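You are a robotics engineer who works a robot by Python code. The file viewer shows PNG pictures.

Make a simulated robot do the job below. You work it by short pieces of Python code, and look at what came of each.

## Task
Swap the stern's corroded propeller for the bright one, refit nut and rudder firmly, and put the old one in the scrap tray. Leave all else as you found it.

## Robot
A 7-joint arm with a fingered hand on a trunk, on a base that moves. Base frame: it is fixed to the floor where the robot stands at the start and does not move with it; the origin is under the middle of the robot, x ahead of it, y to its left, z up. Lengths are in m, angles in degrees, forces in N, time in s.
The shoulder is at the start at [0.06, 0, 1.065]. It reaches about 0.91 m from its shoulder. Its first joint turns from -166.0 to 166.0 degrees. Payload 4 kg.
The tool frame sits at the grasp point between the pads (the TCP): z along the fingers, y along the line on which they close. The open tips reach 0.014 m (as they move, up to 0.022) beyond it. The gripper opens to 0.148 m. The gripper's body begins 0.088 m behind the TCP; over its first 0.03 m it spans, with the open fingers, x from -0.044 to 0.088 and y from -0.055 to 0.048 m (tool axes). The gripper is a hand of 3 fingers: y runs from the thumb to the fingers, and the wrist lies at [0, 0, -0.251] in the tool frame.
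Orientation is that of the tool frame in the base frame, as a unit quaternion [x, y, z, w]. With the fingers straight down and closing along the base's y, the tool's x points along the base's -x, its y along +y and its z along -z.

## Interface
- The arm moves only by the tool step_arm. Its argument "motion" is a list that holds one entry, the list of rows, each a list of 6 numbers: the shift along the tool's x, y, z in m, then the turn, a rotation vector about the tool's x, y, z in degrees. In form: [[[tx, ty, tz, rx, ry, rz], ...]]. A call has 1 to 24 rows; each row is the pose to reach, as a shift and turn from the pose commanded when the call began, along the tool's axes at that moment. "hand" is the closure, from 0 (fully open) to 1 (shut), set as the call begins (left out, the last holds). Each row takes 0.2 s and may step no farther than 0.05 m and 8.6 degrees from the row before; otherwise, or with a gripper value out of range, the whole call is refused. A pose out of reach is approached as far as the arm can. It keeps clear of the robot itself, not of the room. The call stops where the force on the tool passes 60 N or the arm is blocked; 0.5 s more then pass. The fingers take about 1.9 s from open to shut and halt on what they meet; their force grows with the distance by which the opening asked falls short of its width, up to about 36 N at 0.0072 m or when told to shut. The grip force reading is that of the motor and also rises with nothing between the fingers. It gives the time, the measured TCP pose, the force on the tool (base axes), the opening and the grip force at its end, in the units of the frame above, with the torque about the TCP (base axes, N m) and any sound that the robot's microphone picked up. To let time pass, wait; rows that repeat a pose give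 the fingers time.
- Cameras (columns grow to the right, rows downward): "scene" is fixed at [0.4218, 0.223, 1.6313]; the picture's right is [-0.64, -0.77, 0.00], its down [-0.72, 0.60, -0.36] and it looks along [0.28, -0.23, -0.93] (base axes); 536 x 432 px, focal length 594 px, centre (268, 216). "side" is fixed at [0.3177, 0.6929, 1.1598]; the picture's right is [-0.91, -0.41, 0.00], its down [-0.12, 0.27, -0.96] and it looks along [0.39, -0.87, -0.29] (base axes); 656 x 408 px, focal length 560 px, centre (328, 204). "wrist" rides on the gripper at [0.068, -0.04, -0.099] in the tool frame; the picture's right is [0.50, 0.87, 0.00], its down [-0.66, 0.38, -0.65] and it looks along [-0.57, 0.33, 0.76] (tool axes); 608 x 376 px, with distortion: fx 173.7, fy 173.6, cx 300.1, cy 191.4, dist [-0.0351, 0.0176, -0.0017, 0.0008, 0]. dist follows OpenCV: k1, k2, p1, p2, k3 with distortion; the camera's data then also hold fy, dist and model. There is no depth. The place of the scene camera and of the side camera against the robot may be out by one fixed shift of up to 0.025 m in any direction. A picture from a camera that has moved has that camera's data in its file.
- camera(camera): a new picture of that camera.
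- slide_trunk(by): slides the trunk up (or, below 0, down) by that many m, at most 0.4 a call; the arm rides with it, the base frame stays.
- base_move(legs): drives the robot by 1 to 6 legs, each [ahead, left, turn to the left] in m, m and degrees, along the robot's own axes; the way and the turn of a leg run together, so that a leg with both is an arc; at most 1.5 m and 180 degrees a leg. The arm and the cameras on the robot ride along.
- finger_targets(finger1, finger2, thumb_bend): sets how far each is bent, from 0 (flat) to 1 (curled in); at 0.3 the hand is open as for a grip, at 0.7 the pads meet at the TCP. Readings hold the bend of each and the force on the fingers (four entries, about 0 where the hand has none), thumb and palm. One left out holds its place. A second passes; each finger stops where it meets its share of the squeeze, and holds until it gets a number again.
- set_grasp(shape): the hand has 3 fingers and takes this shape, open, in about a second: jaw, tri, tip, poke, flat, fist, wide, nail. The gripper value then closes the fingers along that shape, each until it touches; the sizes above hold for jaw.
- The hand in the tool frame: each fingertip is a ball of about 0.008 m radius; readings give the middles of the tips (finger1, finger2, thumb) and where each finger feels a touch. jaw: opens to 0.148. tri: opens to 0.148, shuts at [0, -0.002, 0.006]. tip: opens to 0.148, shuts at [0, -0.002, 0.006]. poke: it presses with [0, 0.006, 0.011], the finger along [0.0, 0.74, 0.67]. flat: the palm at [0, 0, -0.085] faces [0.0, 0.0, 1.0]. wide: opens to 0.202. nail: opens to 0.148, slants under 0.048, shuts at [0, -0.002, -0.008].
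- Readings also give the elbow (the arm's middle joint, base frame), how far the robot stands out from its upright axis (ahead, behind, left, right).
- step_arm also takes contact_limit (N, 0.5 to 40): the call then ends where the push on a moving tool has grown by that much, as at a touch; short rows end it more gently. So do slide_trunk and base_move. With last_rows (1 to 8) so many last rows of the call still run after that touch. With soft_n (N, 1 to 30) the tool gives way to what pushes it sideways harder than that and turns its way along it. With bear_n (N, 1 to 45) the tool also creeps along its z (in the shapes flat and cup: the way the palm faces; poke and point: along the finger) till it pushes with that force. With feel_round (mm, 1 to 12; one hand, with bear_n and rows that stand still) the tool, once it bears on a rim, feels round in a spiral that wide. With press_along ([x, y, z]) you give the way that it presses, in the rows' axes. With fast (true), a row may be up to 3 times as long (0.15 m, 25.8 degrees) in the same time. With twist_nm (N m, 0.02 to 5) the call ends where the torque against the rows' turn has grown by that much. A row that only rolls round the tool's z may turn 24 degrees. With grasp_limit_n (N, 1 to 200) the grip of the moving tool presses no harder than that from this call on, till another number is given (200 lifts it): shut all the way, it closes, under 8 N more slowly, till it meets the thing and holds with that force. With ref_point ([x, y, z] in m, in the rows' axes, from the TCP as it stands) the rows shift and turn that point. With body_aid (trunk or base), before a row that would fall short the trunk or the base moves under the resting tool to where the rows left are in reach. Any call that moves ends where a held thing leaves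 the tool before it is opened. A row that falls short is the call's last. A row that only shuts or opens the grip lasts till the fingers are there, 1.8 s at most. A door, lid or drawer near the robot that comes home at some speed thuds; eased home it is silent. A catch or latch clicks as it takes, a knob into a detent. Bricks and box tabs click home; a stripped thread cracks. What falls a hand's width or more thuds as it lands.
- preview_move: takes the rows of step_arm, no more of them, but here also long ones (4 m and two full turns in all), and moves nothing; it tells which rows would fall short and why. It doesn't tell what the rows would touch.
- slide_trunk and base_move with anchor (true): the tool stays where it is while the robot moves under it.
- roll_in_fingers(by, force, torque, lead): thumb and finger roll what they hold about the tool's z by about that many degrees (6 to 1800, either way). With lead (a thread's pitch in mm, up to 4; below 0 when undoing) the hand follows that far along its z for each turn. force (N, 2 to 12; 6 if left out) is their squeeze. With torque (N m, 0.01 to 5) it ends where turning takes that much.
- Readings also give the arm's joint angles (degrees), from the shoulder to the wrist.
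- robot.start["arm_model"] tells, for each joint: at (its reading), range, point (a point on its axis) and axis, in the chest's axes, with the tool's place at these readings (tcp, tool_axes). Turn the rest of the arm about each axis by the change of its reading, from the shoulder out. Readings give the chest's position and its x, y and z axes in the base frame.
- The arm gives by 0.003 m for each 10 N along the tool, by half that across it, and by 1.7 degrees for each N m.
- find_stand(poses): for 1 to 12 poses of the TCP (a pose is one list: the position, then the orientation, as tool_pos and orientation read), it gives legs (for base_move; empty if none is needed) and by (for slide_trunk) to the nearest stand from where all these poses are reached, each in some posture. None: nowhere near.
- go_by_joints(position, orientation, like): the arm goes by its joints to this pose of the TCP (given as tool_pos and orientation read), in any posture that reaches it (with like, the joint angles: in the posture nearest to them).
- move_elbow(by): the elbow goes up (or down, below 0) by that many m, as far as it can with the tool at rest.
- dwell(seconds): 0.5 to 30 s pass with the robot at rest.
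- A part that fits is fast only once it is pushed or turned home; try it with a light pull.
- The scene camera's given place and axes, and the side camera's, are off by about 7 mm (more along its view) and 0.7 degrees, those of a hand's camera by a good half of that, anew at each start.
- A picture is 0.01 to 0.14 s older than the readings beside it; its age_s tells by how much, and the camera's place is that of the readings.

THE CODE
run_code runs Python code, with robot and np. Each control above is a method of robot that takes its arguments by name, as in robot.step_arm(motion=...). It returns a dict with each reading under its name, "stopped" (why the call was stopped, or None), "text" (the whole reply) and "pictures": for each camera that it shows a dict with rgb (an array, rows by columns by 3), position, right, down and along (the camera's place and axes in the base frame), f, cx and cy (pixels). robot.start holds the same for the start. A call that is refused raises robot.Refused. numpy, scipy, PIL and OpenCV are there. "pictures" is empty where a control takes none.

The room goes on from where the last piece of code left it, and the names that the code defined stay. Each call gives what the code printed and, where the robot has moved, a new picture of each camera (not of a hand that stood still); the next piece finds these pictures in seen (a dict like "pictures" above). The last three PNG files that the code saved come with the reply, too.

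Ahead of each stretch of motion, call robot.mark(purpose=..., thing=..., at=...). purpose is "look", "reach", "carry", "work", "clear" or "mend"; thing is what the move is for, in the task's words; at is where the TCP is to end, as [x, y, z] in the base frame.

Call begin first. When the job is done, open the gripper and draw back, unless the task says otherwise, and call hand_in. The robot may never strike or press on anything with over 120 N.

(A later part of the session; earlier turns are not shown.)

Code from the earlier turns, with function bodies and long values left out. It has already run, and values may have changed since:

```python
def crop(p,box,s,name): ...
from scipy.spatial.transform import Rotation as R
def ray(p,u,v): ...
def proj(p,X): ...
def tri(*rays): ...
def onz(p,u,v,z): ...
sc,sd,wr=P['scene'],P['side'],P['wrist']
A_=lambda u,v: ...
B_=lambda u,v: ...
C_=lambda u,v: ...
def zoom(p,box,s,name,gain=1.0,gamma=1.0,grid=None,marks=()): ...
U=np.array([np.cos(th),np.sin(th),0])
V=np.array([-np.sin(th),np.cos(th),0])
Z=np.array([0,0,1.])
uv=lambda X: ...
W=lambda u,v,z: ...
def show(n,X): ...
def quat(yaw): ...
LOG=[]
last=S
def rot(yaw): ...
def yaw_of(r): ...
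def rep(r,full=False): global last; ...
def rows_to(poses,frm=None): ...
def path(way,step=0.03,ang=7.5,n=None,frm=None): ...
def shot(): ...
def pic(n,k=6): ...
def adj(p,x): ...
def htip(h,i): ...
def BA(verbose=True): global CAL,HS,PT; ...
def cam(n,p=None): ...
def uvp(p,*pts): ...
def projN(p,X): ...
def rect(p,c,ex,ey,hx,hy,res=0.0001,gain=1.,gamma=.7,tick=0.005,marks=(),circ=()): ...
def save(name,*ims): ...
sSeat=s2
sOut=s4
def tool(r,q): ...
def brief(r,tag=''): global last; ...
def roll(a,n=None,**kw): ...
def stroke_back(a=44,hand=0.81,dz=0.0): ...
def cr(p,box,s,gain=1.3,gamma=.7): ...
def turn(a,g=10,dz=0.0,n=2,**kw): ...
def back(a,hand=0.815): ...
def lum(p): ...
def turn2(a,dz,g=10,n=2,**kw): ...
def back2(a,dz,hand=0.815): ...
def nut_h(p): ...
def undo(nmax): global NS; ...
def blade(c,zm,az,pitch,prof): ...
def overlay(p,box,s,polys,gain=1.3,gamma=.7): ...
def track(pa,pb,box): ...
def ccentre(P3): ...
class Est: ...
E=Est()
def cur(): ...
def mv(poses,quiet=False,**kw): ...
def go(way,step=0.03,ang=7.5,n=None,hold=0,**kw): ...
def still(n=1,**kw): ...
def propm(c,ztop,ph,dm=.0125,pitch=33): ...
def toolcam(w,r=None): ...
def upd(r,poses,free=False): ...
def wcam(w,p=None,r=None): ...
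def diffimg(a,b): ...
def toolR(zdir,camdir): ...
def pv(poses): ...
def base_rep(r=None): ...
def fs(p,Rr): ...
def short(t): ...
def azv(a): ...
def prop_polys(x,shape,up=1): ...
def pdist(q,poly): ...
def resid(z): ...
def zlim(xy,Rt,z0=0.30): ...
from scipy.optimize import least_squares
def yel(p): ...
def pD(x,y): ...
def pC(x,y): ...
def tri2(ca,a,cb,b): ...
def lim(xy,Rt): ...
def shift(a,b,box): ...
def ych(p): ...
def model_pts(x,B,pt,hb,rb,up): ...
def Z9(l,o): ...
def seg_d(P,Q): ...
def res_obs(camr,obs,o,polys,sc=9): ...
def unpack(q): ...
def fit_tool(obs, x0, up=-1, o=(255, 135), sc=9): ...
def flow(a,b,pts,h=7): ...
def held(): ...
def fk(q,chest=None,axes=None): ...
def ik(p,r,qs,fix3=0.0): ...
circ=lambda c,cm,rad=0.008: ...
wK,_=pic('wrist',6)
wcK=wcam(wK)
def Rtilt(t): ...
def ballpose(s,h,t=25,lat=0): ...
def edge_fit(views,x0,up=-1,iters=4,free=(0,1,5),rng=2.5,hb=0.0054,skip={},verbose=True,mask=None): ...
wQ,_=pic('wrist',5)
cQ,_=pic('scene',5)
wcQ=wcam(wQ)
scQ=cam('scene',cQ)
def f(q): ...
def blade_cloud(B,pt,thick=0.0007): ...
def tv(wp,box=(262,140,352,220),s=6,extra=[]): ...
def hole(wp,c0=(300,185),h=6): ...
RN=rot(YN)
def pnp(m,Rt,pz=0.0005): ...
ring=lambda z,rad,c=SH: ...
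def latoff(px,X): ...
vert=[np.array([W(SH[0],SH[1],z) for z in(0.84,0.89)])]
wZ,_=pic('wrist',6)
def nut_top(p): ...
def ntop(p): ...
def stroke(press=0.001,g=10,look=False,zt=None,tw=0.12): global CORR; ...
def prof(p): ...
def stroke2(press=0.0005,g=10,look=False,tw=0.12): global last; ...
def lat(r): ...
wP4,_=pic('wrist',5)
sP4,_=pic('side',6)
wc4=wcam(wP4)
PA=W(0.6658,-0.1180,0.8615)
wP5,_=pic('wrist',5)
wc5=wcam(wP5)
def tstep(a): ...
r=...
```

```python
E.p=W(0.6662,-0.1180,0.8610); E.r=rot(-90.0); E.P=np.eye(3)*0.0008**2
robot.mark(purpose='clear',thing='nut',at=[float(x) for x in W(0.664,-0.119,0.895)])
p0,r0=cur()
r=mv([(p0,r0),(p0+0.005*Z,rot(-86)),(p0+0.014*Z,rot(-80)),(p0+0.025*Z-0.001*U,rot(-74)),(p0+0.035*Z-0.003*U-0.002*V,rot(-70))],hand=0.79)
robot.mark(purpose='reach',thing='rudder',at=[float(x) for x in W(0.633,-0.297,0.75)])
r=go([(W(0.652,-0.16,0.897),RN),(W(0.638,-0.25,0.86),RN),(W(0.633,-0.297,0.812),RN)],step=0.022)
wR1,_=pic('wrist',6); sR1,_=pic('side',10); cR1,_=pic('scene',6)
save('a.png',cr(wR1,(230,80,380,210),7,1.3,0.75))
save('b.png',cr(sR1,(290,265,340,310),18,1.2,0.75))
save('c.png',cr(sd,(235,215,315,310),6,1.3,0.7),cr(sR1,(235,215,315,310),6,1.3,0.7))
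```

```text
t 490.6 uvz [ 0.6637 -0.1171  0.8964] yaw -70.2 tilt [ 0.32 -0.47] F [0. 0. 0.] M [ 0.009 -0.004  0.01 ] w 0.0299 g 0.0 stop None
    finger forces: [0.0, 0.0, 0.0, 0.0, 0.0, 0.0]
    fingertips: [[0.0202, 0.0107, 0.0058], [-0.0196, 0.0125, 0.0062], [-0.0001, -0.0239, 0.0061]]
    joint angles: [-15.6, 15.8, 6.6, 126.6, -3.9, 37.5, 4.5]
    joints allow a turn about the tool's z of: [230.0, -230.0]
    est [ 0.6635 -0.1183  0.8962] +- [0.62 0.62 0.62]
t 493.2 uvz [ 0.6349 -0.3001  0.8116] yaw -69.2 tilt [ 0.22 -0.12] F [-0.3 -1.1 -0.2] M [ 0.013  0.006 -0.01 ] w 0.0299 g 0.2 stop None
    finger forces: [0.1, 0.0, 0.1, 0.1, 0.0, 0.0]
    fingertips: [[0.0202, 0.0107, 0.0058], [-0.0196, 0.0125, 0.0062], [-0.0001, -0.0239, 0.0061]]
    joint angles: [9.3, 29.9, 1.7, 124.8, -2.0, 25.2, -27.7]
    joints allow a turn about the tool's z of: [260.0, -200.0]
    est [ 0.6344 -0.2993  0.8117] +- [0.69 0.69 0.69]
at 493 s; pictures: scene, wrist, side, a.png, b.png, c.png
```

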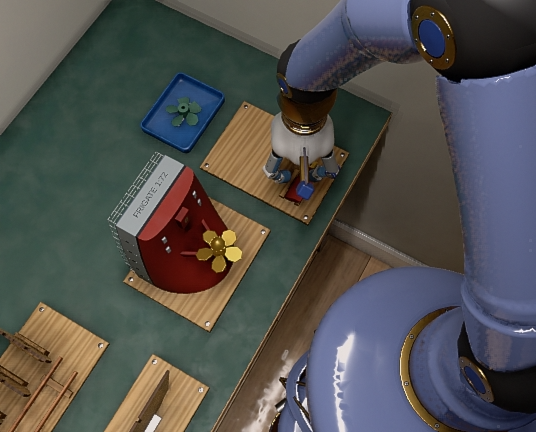

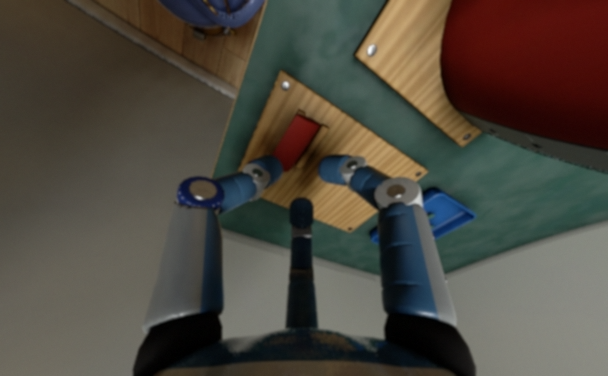

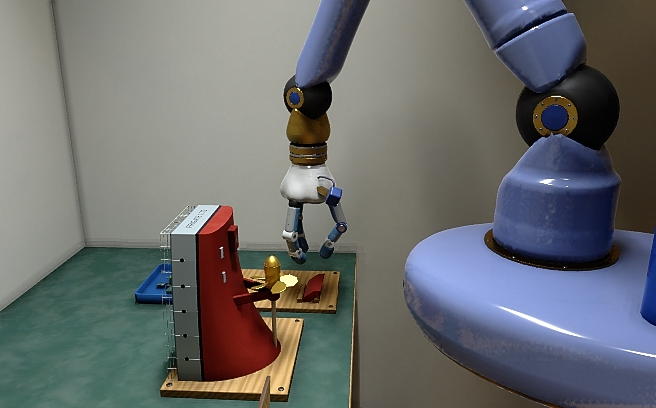

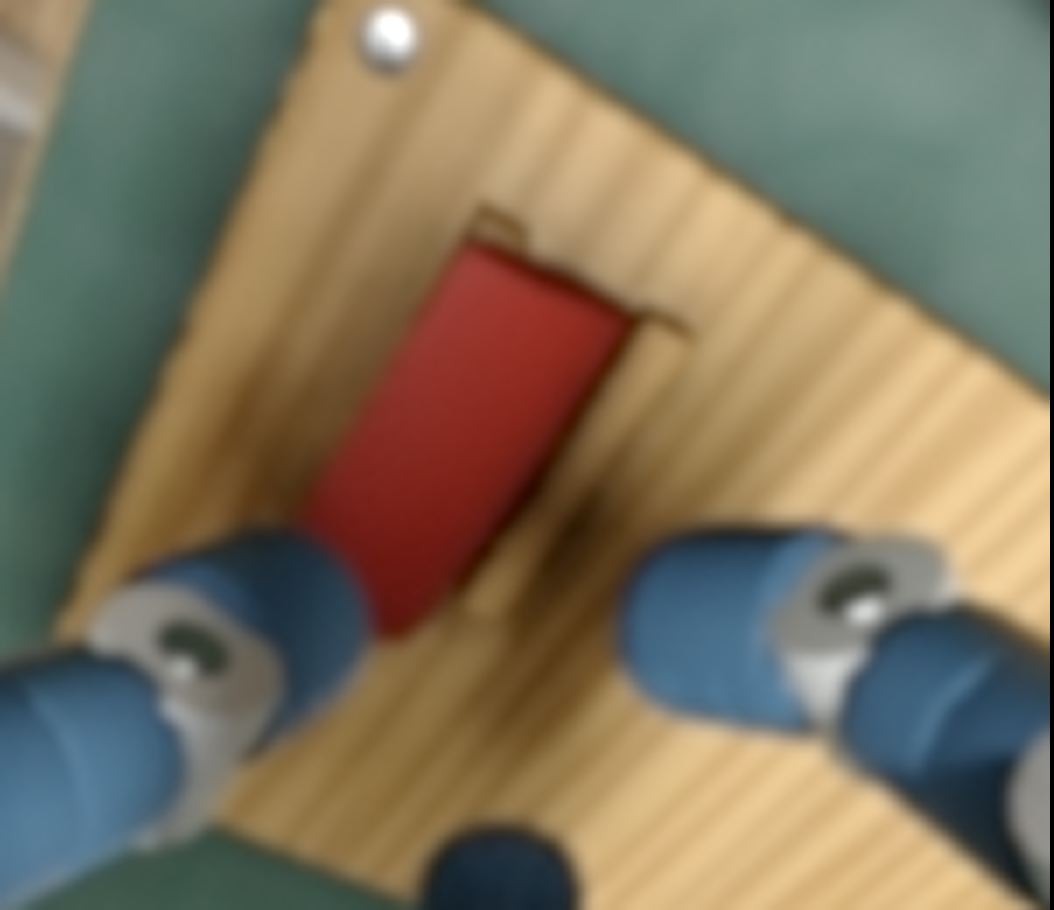

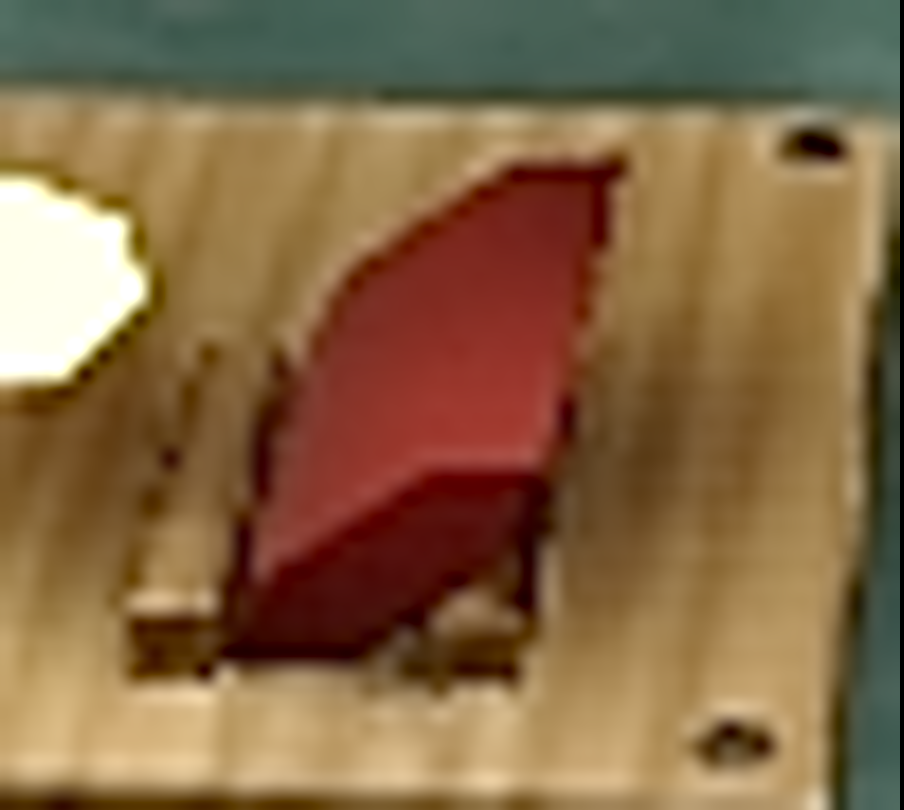

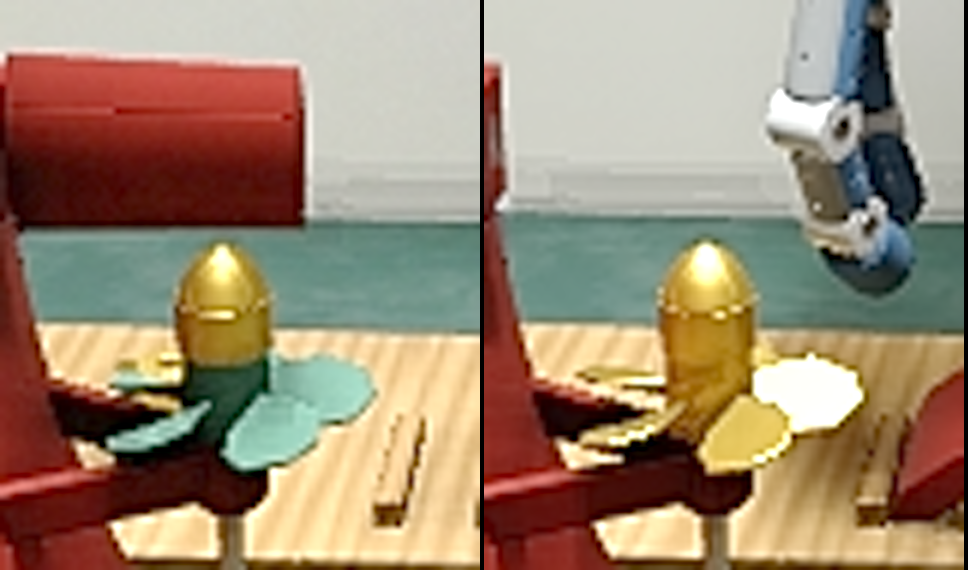

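```python
save('a.png',cr(wK,(215,0,385,125),6,1.2,0.8))
save('b.png',cr(wZ,(110,25,240,175),6,1.3,0.8))
save('c.png',cr(sSeat,(215,195,325,275),5,1.3,0.7),cr(sOut,(215,195,325,275),5,1.3,0.7))
for r_ in LOG:
    if r_['time_s']<21:
        print(r_['time_s'],uv(np.array(r_['tool_pos'])),'y%.1f'%yaw_of(r_),'F',uv(np.array(r_['ft_force'])).round(1),'M',r_['moment'],'w',r_['gripper_width'],'g',r_['grip_force'],[r_['finger forces'][i] for i in(0,1,4)],np.round(np.array(r_['fingertips'])*1e3,1).tolist(),r_.get('touch'),[l[:60] for l in r_['text'].split('\n') if l.startswith(('heard','stopped'))])
```

```text
2.5 [ 0.6344 -0.2066  1.0644] y-0.2 F [-0.8  0.8  0.6] M [-0.02, -0.02, 0.0] w 0.1479 g 0.0 [0.1, 0.1, 0.0] [[70.6, 41.1, 6.0], [-71.1, 40.4, 5.6], [0.0, -81.9, 5.9]] None []
4.5 [ 0.6659 -0.113   0.9547] y20.5 F [0.2 0.5 0.3] M [-0.02, -0.02, 0.02] w 0.0418 g 7.5 [0.0, 0.0, 0.1] [[21.8, 13.6, 6.1], [-21.6, 12.2, 6.3], [0.5, -33.3, 6.2]] None []
6.9 [ 0.6694 -0.1119  0.9062] y20.6 F [-0.1  0.1 -1. ] M [-0.04, 0.01, 0.0] w 0.0327 g 0.0 [0.0, 0.1, 0.0] [[20.3, 11.5, 6.6], [-20.8, 11.8, 6.4], [0.5, -24.0, 5.9]] None []
8.2 [ 0.6691 -0.1113  0.9064] y20.6 F [-1.8  1.5  0.7] M [0.01, 0.01, -0.03] w 0.0133 g 17.3 [2.2, 0.2, 0.5] [[8.9, 5.5, 7.9], [-11.4, 8.6, 6.4], [0.5, -21.0, 5.8]] [[0.0091, -0.0008, 0.0083], None, [-0.0001, -0.0119, 0.0057]] []
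8.7 [ 0.6685 -0.1114  0.906 ] y20.6 F [-1.4  0.8  0.3] M [0.0, -0.01, 0.0] w 0.0127 g 24.4 [23.7, 0.0, 22.8] [[3.9, 5.3, 4.9], [-6.0, 4.6, 3.9], [0.0, -17.2, 5.1]] [[0.0021, 0.002, 0.0051], None, [0.0003, -0.0118, 0.0046]] []
10.0 [ 0.6551 -0.1127  0.9066] y20.6 F [0.4 1.3 0.3] M [0.01, 0.03, 0.02] w 0.0127 g 24.6 [25.3, 0.0, 24.1] [[3.9, 5.3, 4.9], [-5.8, 4.7, 3.6], [0.0, -17.2, 5.1]] [[0.0019, 0.0021, 0.0042], None, [0.0002, -0.0119, 0.0047]] ['heard: pop']
11.3 [ 0.6346 -0.113   0.9087] y20.4 F [-0.  -0.3 -0.5] M [-0.01, 0.03, -0.02] w 0.0127 g 25.4 [26.1, 0.0, 25.7] [[3.9, 5.3, 4.9], [-5.8, 4.7, 3.6], [0.0, -17.2, 5.1]] [[0.0024, 0.0021, 0.0053], None, [-0.0002, -0.0117, 0.005]] []
14.6 [ 0.6435 -0.2867  0.7729] y-69.2 F [ 0.2 -0.3  0.2] M [-0.05, 0.02, 0.0] w 0.0126 g 24.7 [27.7, 0.0, 26.6] [[4.8, 4.6, 4.9], [-5.3, 4.6, 2.8], [0.0, -17.2, 5.1]] [[0.0023, 0.0023, 0.0051], None, [-0.0003, -0.0121, 0.0057]] []
17.1 [ 0.6401 -0.2943  0.7548] y-69.0 F [0.4 0.7 2.8] M [-0.03, -0.05, 0.01] w 0.0138 g 24.9 [28.7, 0.0, 28.3] [[4.8, 4.6, 4.9], [-5.3, 4.6, 2.8], [-0.4, -15.8, 3.7]] [[0.0027, 0.0017, 0.0051], None, [0.0002, -0.0128, 0.0037]] ['stopped in row 10: the force on the tool changed by as much ']
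18.6 [ 0.6401 -0.2943  0.7545] y-69.0 F [-1.1 -0.2  0.4] M [-0.02, 0.0, 0.02] w 0.0366 g 0.0 [0.0, 0.0, 0.1] [[20.2, 13.0, 5.7], [-19.8, 11.9, 5.0], [0.0, -27.6, 5.2]] None []
19.6 [ 0.6369 -0.2936  0.7509] y-69.0 F [-1.   0.8  0.4] M [-0.01, -0.01, 0.04] w 0.0498 g 0.1 [0.1, 0.1, 0.1] [[29.2, 16.0, 6.7], [-27.1, 15.8, 6.2], [0.0, -33.9, 5.5]] None []
at 493 s; pictures: a.png, b.png, c.png
```

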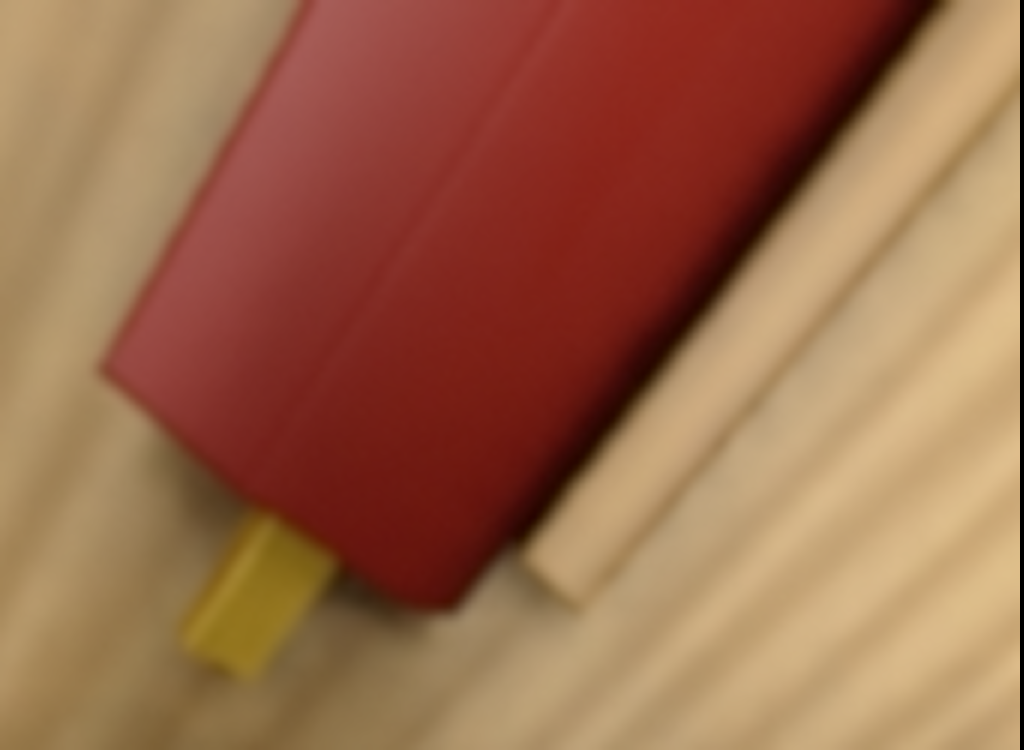

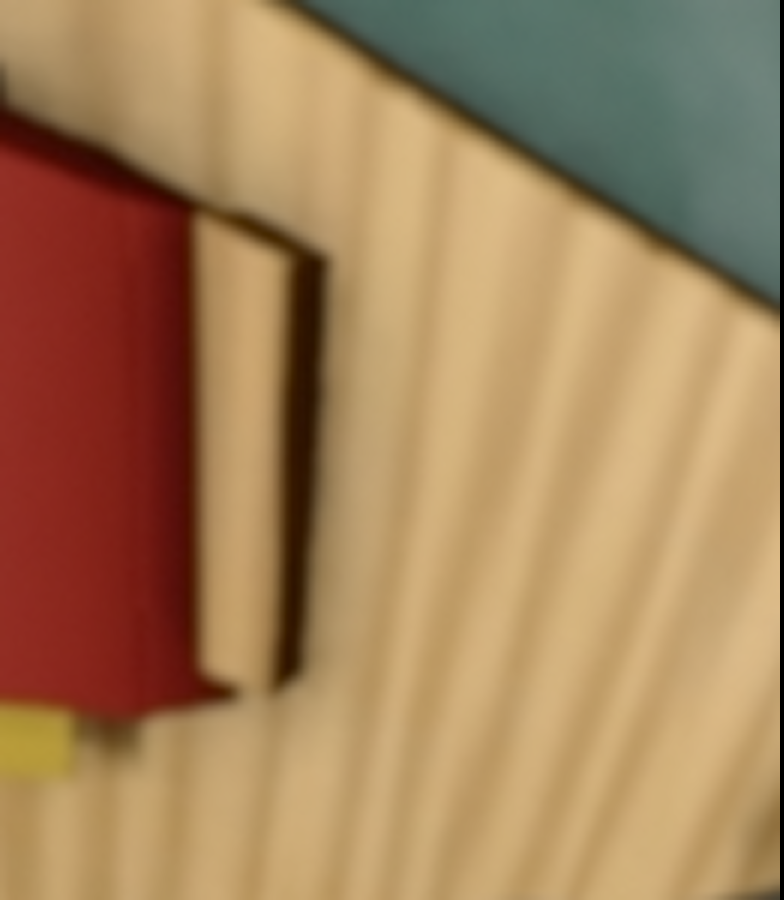

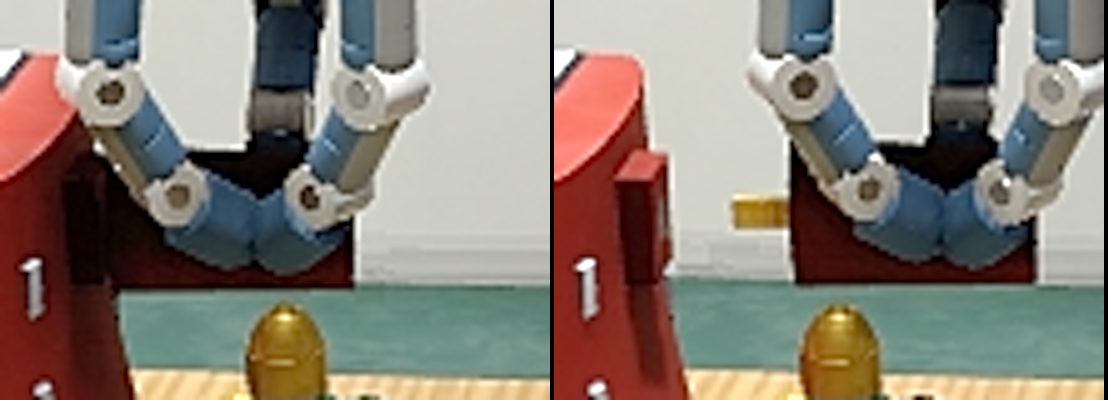

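```python
save('a.png',cr(cQ,(272,152,330,212),15,1.3,0.8))
save('b.png',cr(wQ,(160,25,275,160),7,1.5,0.8))
save('c.png',cr(sOut,(222,215,322,258),10,1.8,0.6))
```

```text
at 493 s; pictures: a.png, b.png, c.png
```

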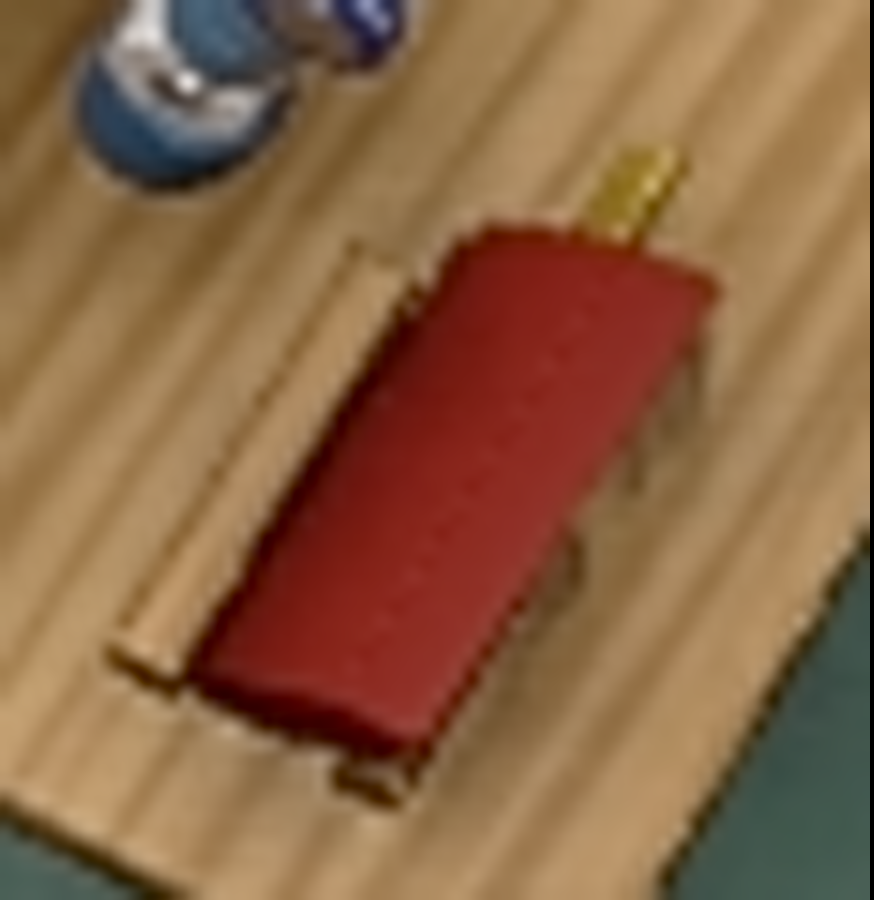

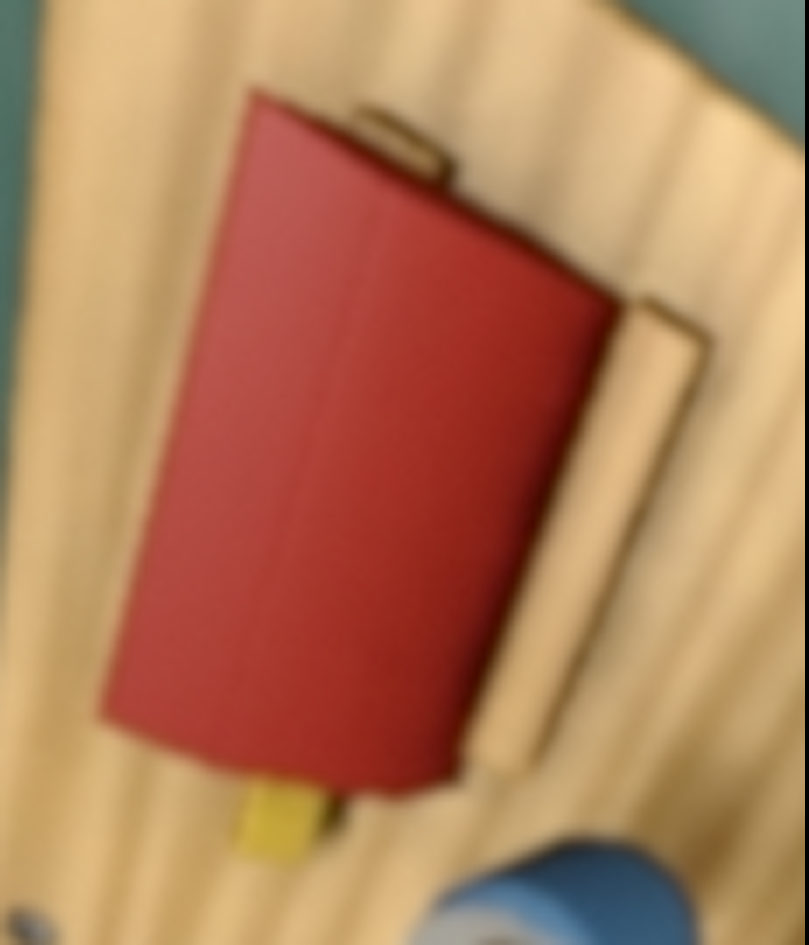

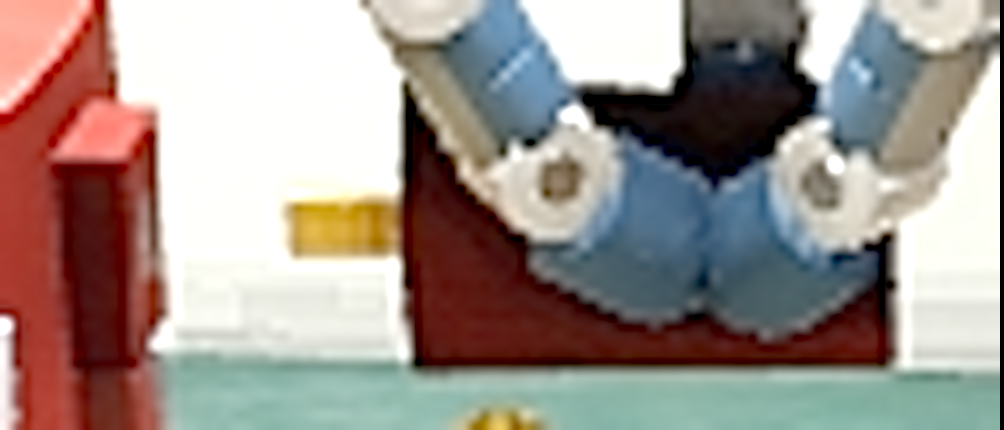

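```python
# rudder frame: a (span, root to tip), c (chord, up), t = a x c
def rud(sh):
    L,Cr,Ct,Tr,Tt,c1r,c1t,c2r,c2t,tc_,tw,tt,tl,bt=sh
    V_={}
    for e,a,C,T,c1,c2,b in(('r',0,Cr,Tr,c1r,c2r,0),('t',L,Ct,Tt,c1t,c2t,bt)):
        V_[e+'F']=(a,b,0);V_[e+'T']=(a,C,0)
        for s,n in((1,'+'),(-1,'-')): V_[e+'L'+n]=(a,c1,s*T);V_[e+'U'+n]=(a,c2,s*T)
    for e,a in(('b',0),('e',-tl)):
        for s,n in((1,'+'),(-1,'-')): V_[e+'l'+n]=(a,tc_-tw/2,s*tt/2);V_[e+'u'+n]=(a,tc_+tw/2,s*tt/2)
    V_['tang']=(-tl,tc_,0)
    return {k:np.array(v)*1e-3 for k,v in V_.items()}
def rud_polys(Vw):
    P=[[Vw[e+k] for k in('F','L+','U+','T','U-','L-')] for e in'rt']+[[Vw['r'+k],Vw['t'+k]] for k in('F','L+','U+','T','U-','L-')]
    P+=[[Vw[e+k] for k in('l+','u+','u-','l-')] for e in'be']+[[Vw['b'+k],Vw['e'+k]] for k in('l+','u+','u-','l-')]
    return [np.array(p_) for p_ in P]
Rpark=R.from_matrix(np.array([V,Z,np.cross(V,Z)]).T)   # t = +u
def place(x,sh,R0=Rpark):
    Rm=R.from_rotvec(x[3:6])*R0
    return {k:x[:3]+Rm.apply(v) for k,v in rud(sh).items()},Rm
sdR=cam('side',sR1); wcR1=wcam(wR1)
O=[(sdR,(290,265),18,{'tF':(222,652),'tL+':(255,588),'tU+':(425,470),'tT':(548,475),'tL-':(365,657),'rL+':(345,278),'rU+':(510,165),'rT':(628,158)}),
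   (wcK,(215,0),6,{'rT':(100,370),'rU+':(245,490),'rL+':(412,606),'el+':(245,682),'eu-':(182,632),'bl+':(342,556),'eu+':(192,650)}),
   (wcQ,(160,25),7,{'tT':(252,90),'rT':(98,715),'rU+':(205,768),'rL+':(398,798),'rF':(462,775),'tF':(624,303),'eu+':(235,852),'el+':(302,866),'tU+':(392,185)}),
   (scQ,(272,152),15,{'rT':(722,285),'tT':(420,765),'tF':(185,680),'rL+':(482,224),'el+':(625,142),'eu+':(675,150)}),
   (wcR1,(230,80),7,{'tT':(468,240),'tF':(640,318)})]
sh0=np.array([63,37.5,34.5,7,6.5,8,8,25,24,19,7,3,14.5,0.])
sg=np.array([2,2,2,1,1,3,3,3,3,3,1,.7,1,1.])
def f(q):
    Vw,_=place(q[:6],q[6:20]); out=[]
    for i,(c_,o,s,ob) in enumerate(O):
        off=q[20+3*i:23+3*i]
        for k,p_ in ob.items(): out+=list((np.array(projN(c_,(Vw[k]+off)[None])).ravel()-(np.array(o)+np.array(p_)/s))/(0.5 if s>10 else 0.7))
    low=min(Vw[k][2] for k in('rF','tF','rL-','tL-'))
    return np.r_[out,(q[6:20]-sh0)/sg,q[20:]/0.0008,(low-0.7293)/0.0005]
q0=np.r_[W(0.644,-0.336,0.7293),-np.radians(55)*V,sh0,np.zeros(15)]
s=least_squares(f,q0,x_scale=np.r_[[1e-3]*3,[.02]*3,[1]*14,[1e-3]*15],loss='soft_l1')
XR=s.x[:6]; SR=s.x[6:20]; Vw,RR=place(XR,SR)
print(dict(zip('L Cr Ct Tr Tt c1r c1t c2r c2t tc tw tt tl bt'.split(),SR.round(1))),np.sqrt((s.fun**2).mean()))
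print('span dir',uv(RR.apply([1,0,0])).round(3),'lean',np.degrees(np.arccos(RR.apply([0,1,0])[2])))
for k in('rF','rL-','rU-','rT','rU+','rL+','tF','tL-','tU-','tT','tU+','tL+','tang'): print(k,uv(Vw[k]),round((Vw[k][2]-0.7293)*1e3,1))
print((s.x[20:]*1e3).round(1))
rail=lambda u0:[np.array([W(u0+du,v_,z) for du,z in((-.0045,.7293),(-.0045,.735),(.0045,.735),(.0045,.7293))]) for v_ in(-0.273,-0.33)]
save('a.png',overlay(sdR,(290,265,340,310),18,rud_polys(Vw)+rail(0.648)+rail(0.6195),1.2,.75))
save('b.png',overlay(wcQ,(160,25,275,160),7,rud_polys(Vw)+rail(0.648)+rail(0.6195),1.5,.8))
```

```text
{'L': np.float64(63.3), 'Cr': np.float64(38.5), 'Ct': np.float64(36.1), 'Tr': np.float64(5.5), 'Tt': np.float64(6.0), 'c1r': np.float64(7.5), 'c1t': np.float64(8.5), 'c2r': np.float64(28.0), 'c2t': np.float64(26.4), 'tc': np.float64(18.1), 'tw': np.float64(7.0), 'tt': np.float64(2.9), 'tl': np.float64(15.5), 'bt': np.float64(0.3)} 0.9253070260444931
span dir [ 0.018  1.    -0.021] lean 55.222915179714754
rF [ 0.6421 -0.3371  0.7307] 1.4
rL- [ 0.6328 -0.3369  0.7305] 1.2
rU- [ 0.616  -0.3363  0.7422] 12.9
rT [ 0.6105 -0.336   0.7527] 23.4
rU+ [ 0.6222 -0.3363  0.7512] 21.9
rL+ [ 0.639  -0.3368  0.7395] 10.2
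tF [ 0.643  -0.2738  0.7296] 0.3
tL- [ 0.6328 -0.2736  0.7293] -0.0
tU- [ 0.6181 -0.2731  0.7395] 10.2
tT [ 0.6136 -0.2728  0.75  ] 20.7
tU+ [ 0.625  -0.273   0.7494] 20.1
tL+ [ 0.6397 -0.2735  0.7392] 9.9
tang [ 0.627  -0.3521  0.7414] 12.1
[-0.3 -0.  -0.2 -0.5  0.2 -0.2  0.4 -0.3  0.3 -0.  -0.   0.   0.5  0.2  0.1]
at 493 s; pictures: a.png, b.png
```

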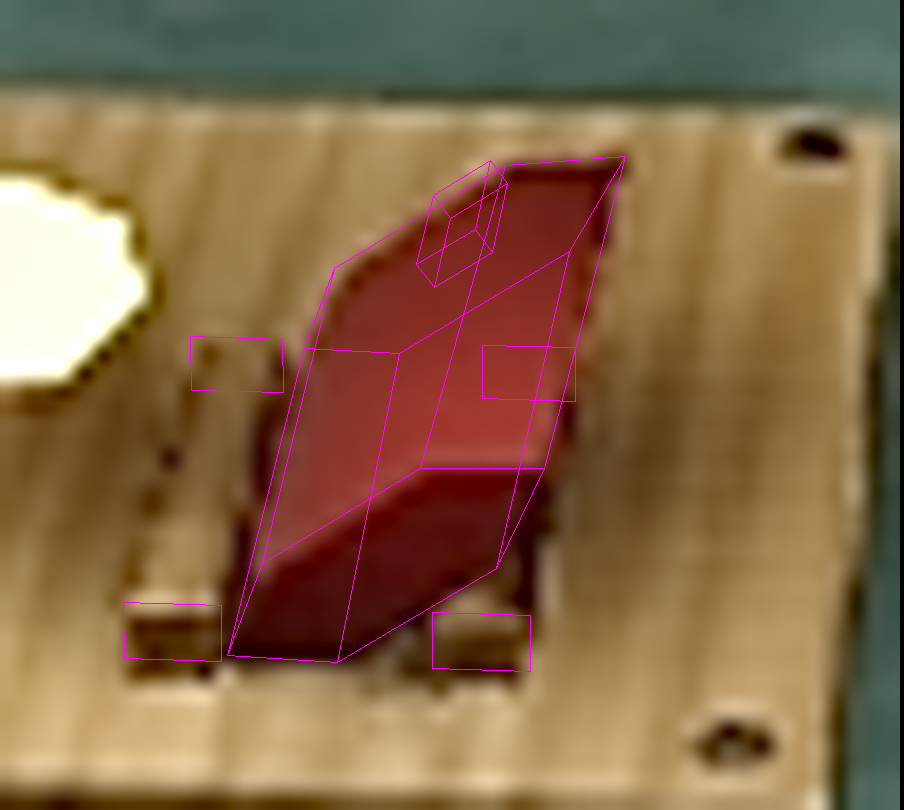

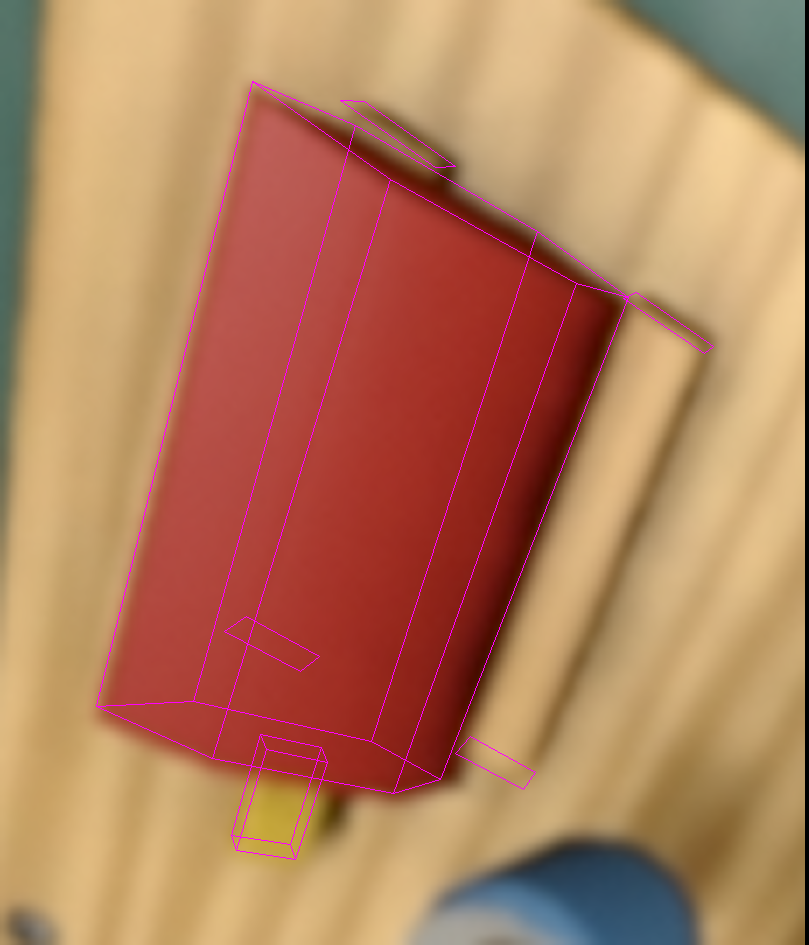

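```python
PRG=W(0.6443,-0.2948,0.7524)
robot.mark(purpose='reach',thing='rudder',at=[float(x) for x in PRG])
ps=path([(W(0.6415,-0.2958,0.787),RN),(W(0.6440,-0.2948,0.767),RN),(PRG,RN)],step=0.011)
r=mv(ps,hand=0.52,grasp_limit_n=12)
wR2,_=pic('wrist',5); sR2,_=pic('side',8)
T=np.array([E.p+E.r.apply(t) for t in last['fingertips']]); print([uv(t) for t in T])
sd2=cam('side',sR2); wc2=wcam(wR2)
save('a.png',overlay(wc2,(215,105,385,250),6,rud_polys(Vw)+rail(0.648)+rail(0.6195),1.4,.8))
save('b.png',overlay(sd2,(275,250,345,310),14,rud_polys(Vw)+[circ(t,sd2) for t in T],1.2,.75))
```

```text
t 494.9 uvz [ 0.6428 -0.2939  0.7526] yaw -69.2 tilt [ 0.07 -0.09] F [-0.8  1.  -0.6] M [-0.006  0.013  0.   ] w 0.0692 g 0.0 stop None
    finger forces: [0.1, 0.1, 0.0, 0.0, 0.1, 0.1]
    fingertips: [[0.0378, 0.0213, 0.0056], [-0.0373, 0.0207, 0.006], [-0.0002, -0.0423, 0.0062]]
    joint angles: [7.4, 40.0, 1.0, 122.5, -2.3, 17.3, -25.9]
    joints allow a turn about the tool's z of: [260.0, -200.0]
    est [ 0.6434 -0.2942  0.7525] +- [0.64 0.64 0.64]
[array([ 0.6646, -0.2564,  0.7469]), array([ 0.6641, -0.3315,  0.7465]), array([ 0.6011, -0.2945,  0.7463])]
at 495 s; pictures: scene, wrist, side, a.png, b.png
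```

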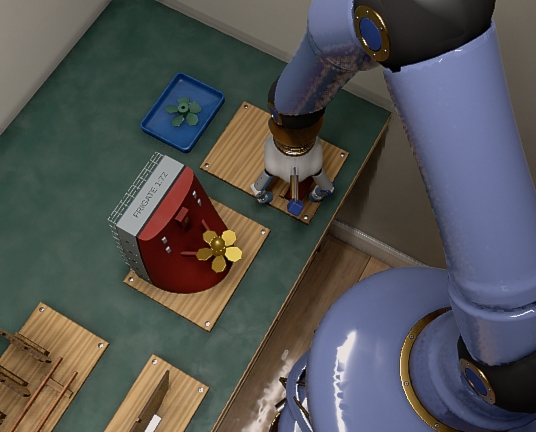

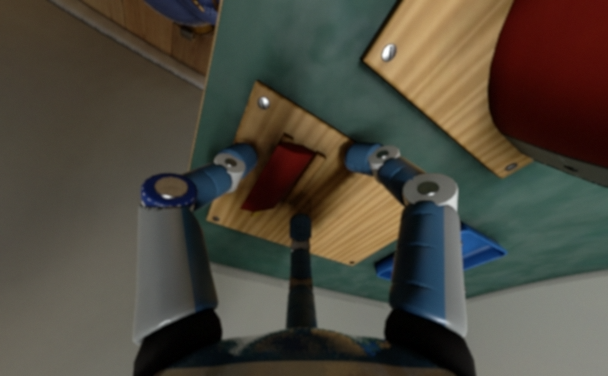

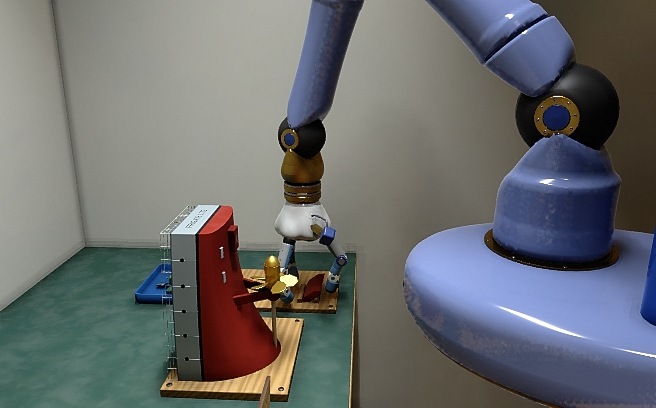

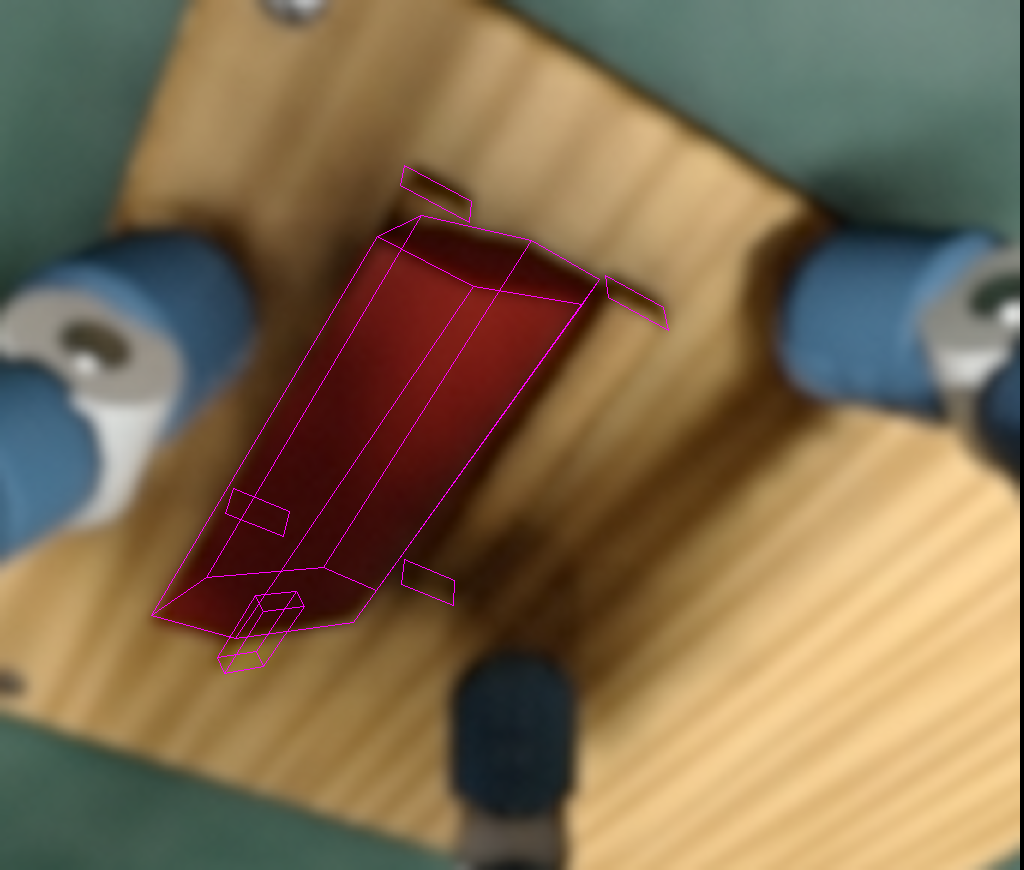

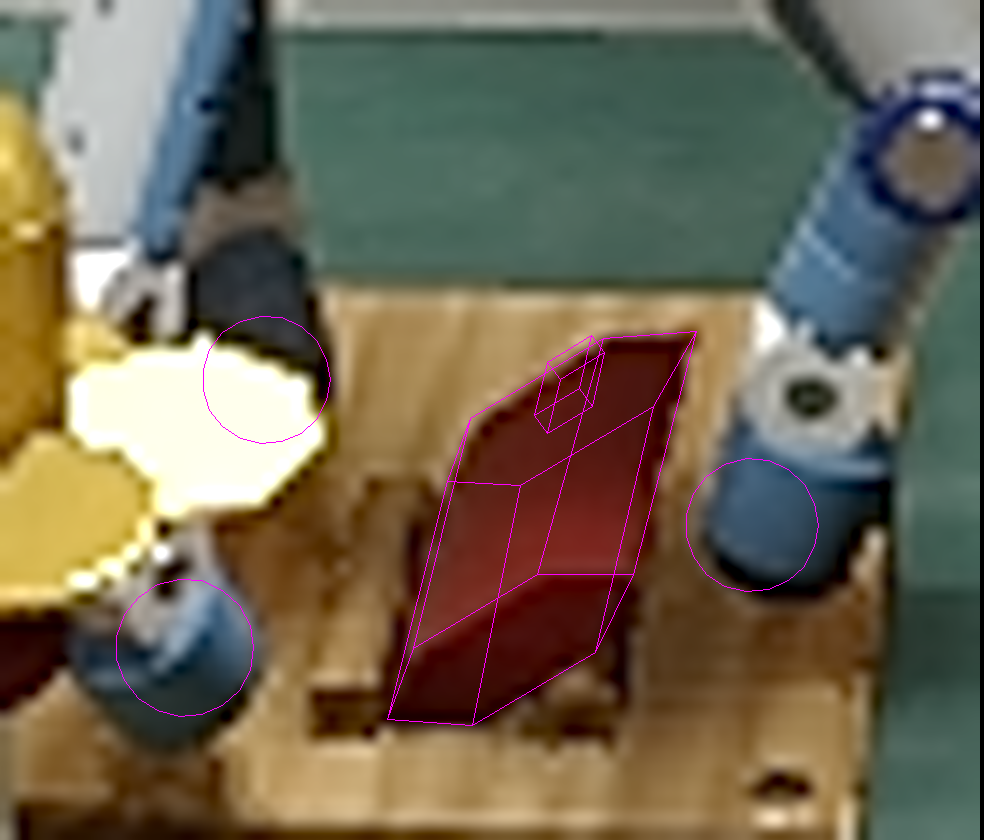

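```python
p0,r0=cur()
robot.mark(purpose='reach',thing='rudder',at=[float(x) for x in p0+0.001*U])
r=mv([(p0+0.001*U,r0)],hand=1.0,grasp_limit_n=6)
for i in range(3):
    if r['grip_force']>4: break
    r=still(1)
wR3,_=pic('wrist',5); sR3,_=pic('side',8)
T=np.array([E.p+E.r.apply(t) for t in last['fingertips']]); print([uv(t) for t in T])
sd3=cam('side',sR3); wc3=wcam(wR3)
XU=np.r_[W(0.6395,-0.3368,0.7293),0,0,0]; Vu,_=place(XU,SR)
save('a.png',overlay(wc3,(235,115,365,250),7,rud_polys(Vu),1.6,.75))
save('b.png',overlay(sd3,(275,250,345,310),14,rud_polys(Vu),1.3,.7))
```

```text
t 495.6 uvz [ 0.6451 -0.2935  0.7539] yaw -69.2 tilt [ 0.22 -0.12] F [ 0.1 -0.   0.6] M [ 0.047 -0.018  0.03 ] w 0.0532 g 0.0 stop None
    finger forces: [0.0, 0.0, 0.0, 0.1, 0.4, 0.1]
    fingertips: [[0.0314, 0.0181, 0.0061], [-0.032, 0.0193, 0.0059], [-0.0002, -0.0353, 0.0074]]
    joint angles: [7.2, 39.9, 1.0, 122.5, -2.3, 17.5, -25.8]
    joints allow a turn about the tool's z of: [260.0, -200.0]
    est [ 0.6446 -0.2939  0.7531] +- [0.51 0.51 0.51]
t 496.6 uvz [ 0.6448 -0.2936  0.7542] yaw -69.2 tilt [ 0.07 -0.09] F [-1.7 -0.5  1.5] M [ 0.001  0.032 -0.06 ] w 0.015 g 0.0 stop None
    mean force: [-0.37, -0.58, 0.65]
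    finger forces: [0.9, 0.8, 0.1, 0.0, 2.8, 0.0]
    fingertips: [[0.0164, 0.0105, 0.007], [-0.0172, 0.0115, 0.0071], [0.0, -0.016, 0.0066]]
    touch: [[0.0173, 0.0036, 0.0048], [-0.0168, 0.0038, 0.0054], [-0.0002, -0.0097, 0.0092]]
    joint angles: [7.2, 39.8, 1.0, 122.5, -2.3, 17.5, -25.8]
    joints allow a turn about the tool's z of: [260.0, -200.0]
t 497.3 uvz [ 0.6452 -0.2936  0.7539] yaw -69.2 tilt [ 0.22 -0.12] F [-1.  -0.2  0.7] M [ 0.002 -0.022  0.04 ] w 0.0102 g 0.1 stop None
    mean force: [-0.04, 0.11, 0.16]
    finger forces: [1.0, 1.2, 0.0, 0.0, 2.4, 0.0]
    fingertips: [[0.0091, 0.0057, 0.0073], [-0.0083, 0.0058, 0.008], [-0.0008, -0.0186, 0.0069]]
    touch: [[0.0083, -0.0015, 0.0072], [-0.0093, -0.0005, 0.0055], [0.0, -0.0135, 0.0066]]
    joint angles: [7.2, 39.9, 1.0, 122.5, -2.3, 17.5, -25.8]
    joints allow a turn about the tool's z of: [260.0, -200.0]
t 498.0 uvz [ 0.6452 -0.2936  0.7538] yaw -69.2 tilt [ 0.22 -0.12] F [ 1.   0.3 -0.7] M [-0.018  0.039  0.03 ] w 0.0101 g 5.9 stop None
    mean force: [-0.14, 0.03, 0.09]
    finger forces: [5.0, 5.5, 0.0, 0.0, 7.2, 0.0]
    fingertips: [[0.0069, 0.0054, 0.0054], [-0.0071, 0.0052, 0.0062], [-0.0002, -0.018, 0.0071]]
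    touch: [[0.0039, 0.0006, 0.0044], [-0.0048, 0.0013, 0.0061], [0.0002, -0.0136, 0.0054]]
    joint angles: [7.2, 39.9, 1.0, 122.5, -2.3, 17.5, -25.8]
    joints allow a turn about the tool's z of: [260.0, -200.0]
[array([ 0.65  , -0.287 ,  0.7477]), array([ 0.6499, -0.301 ,  0.7469]), array([ 0.6267, -0.2942,  0.746 ])]
at 498 s; pictures: scene, wrist, side, a.png, b.png
```

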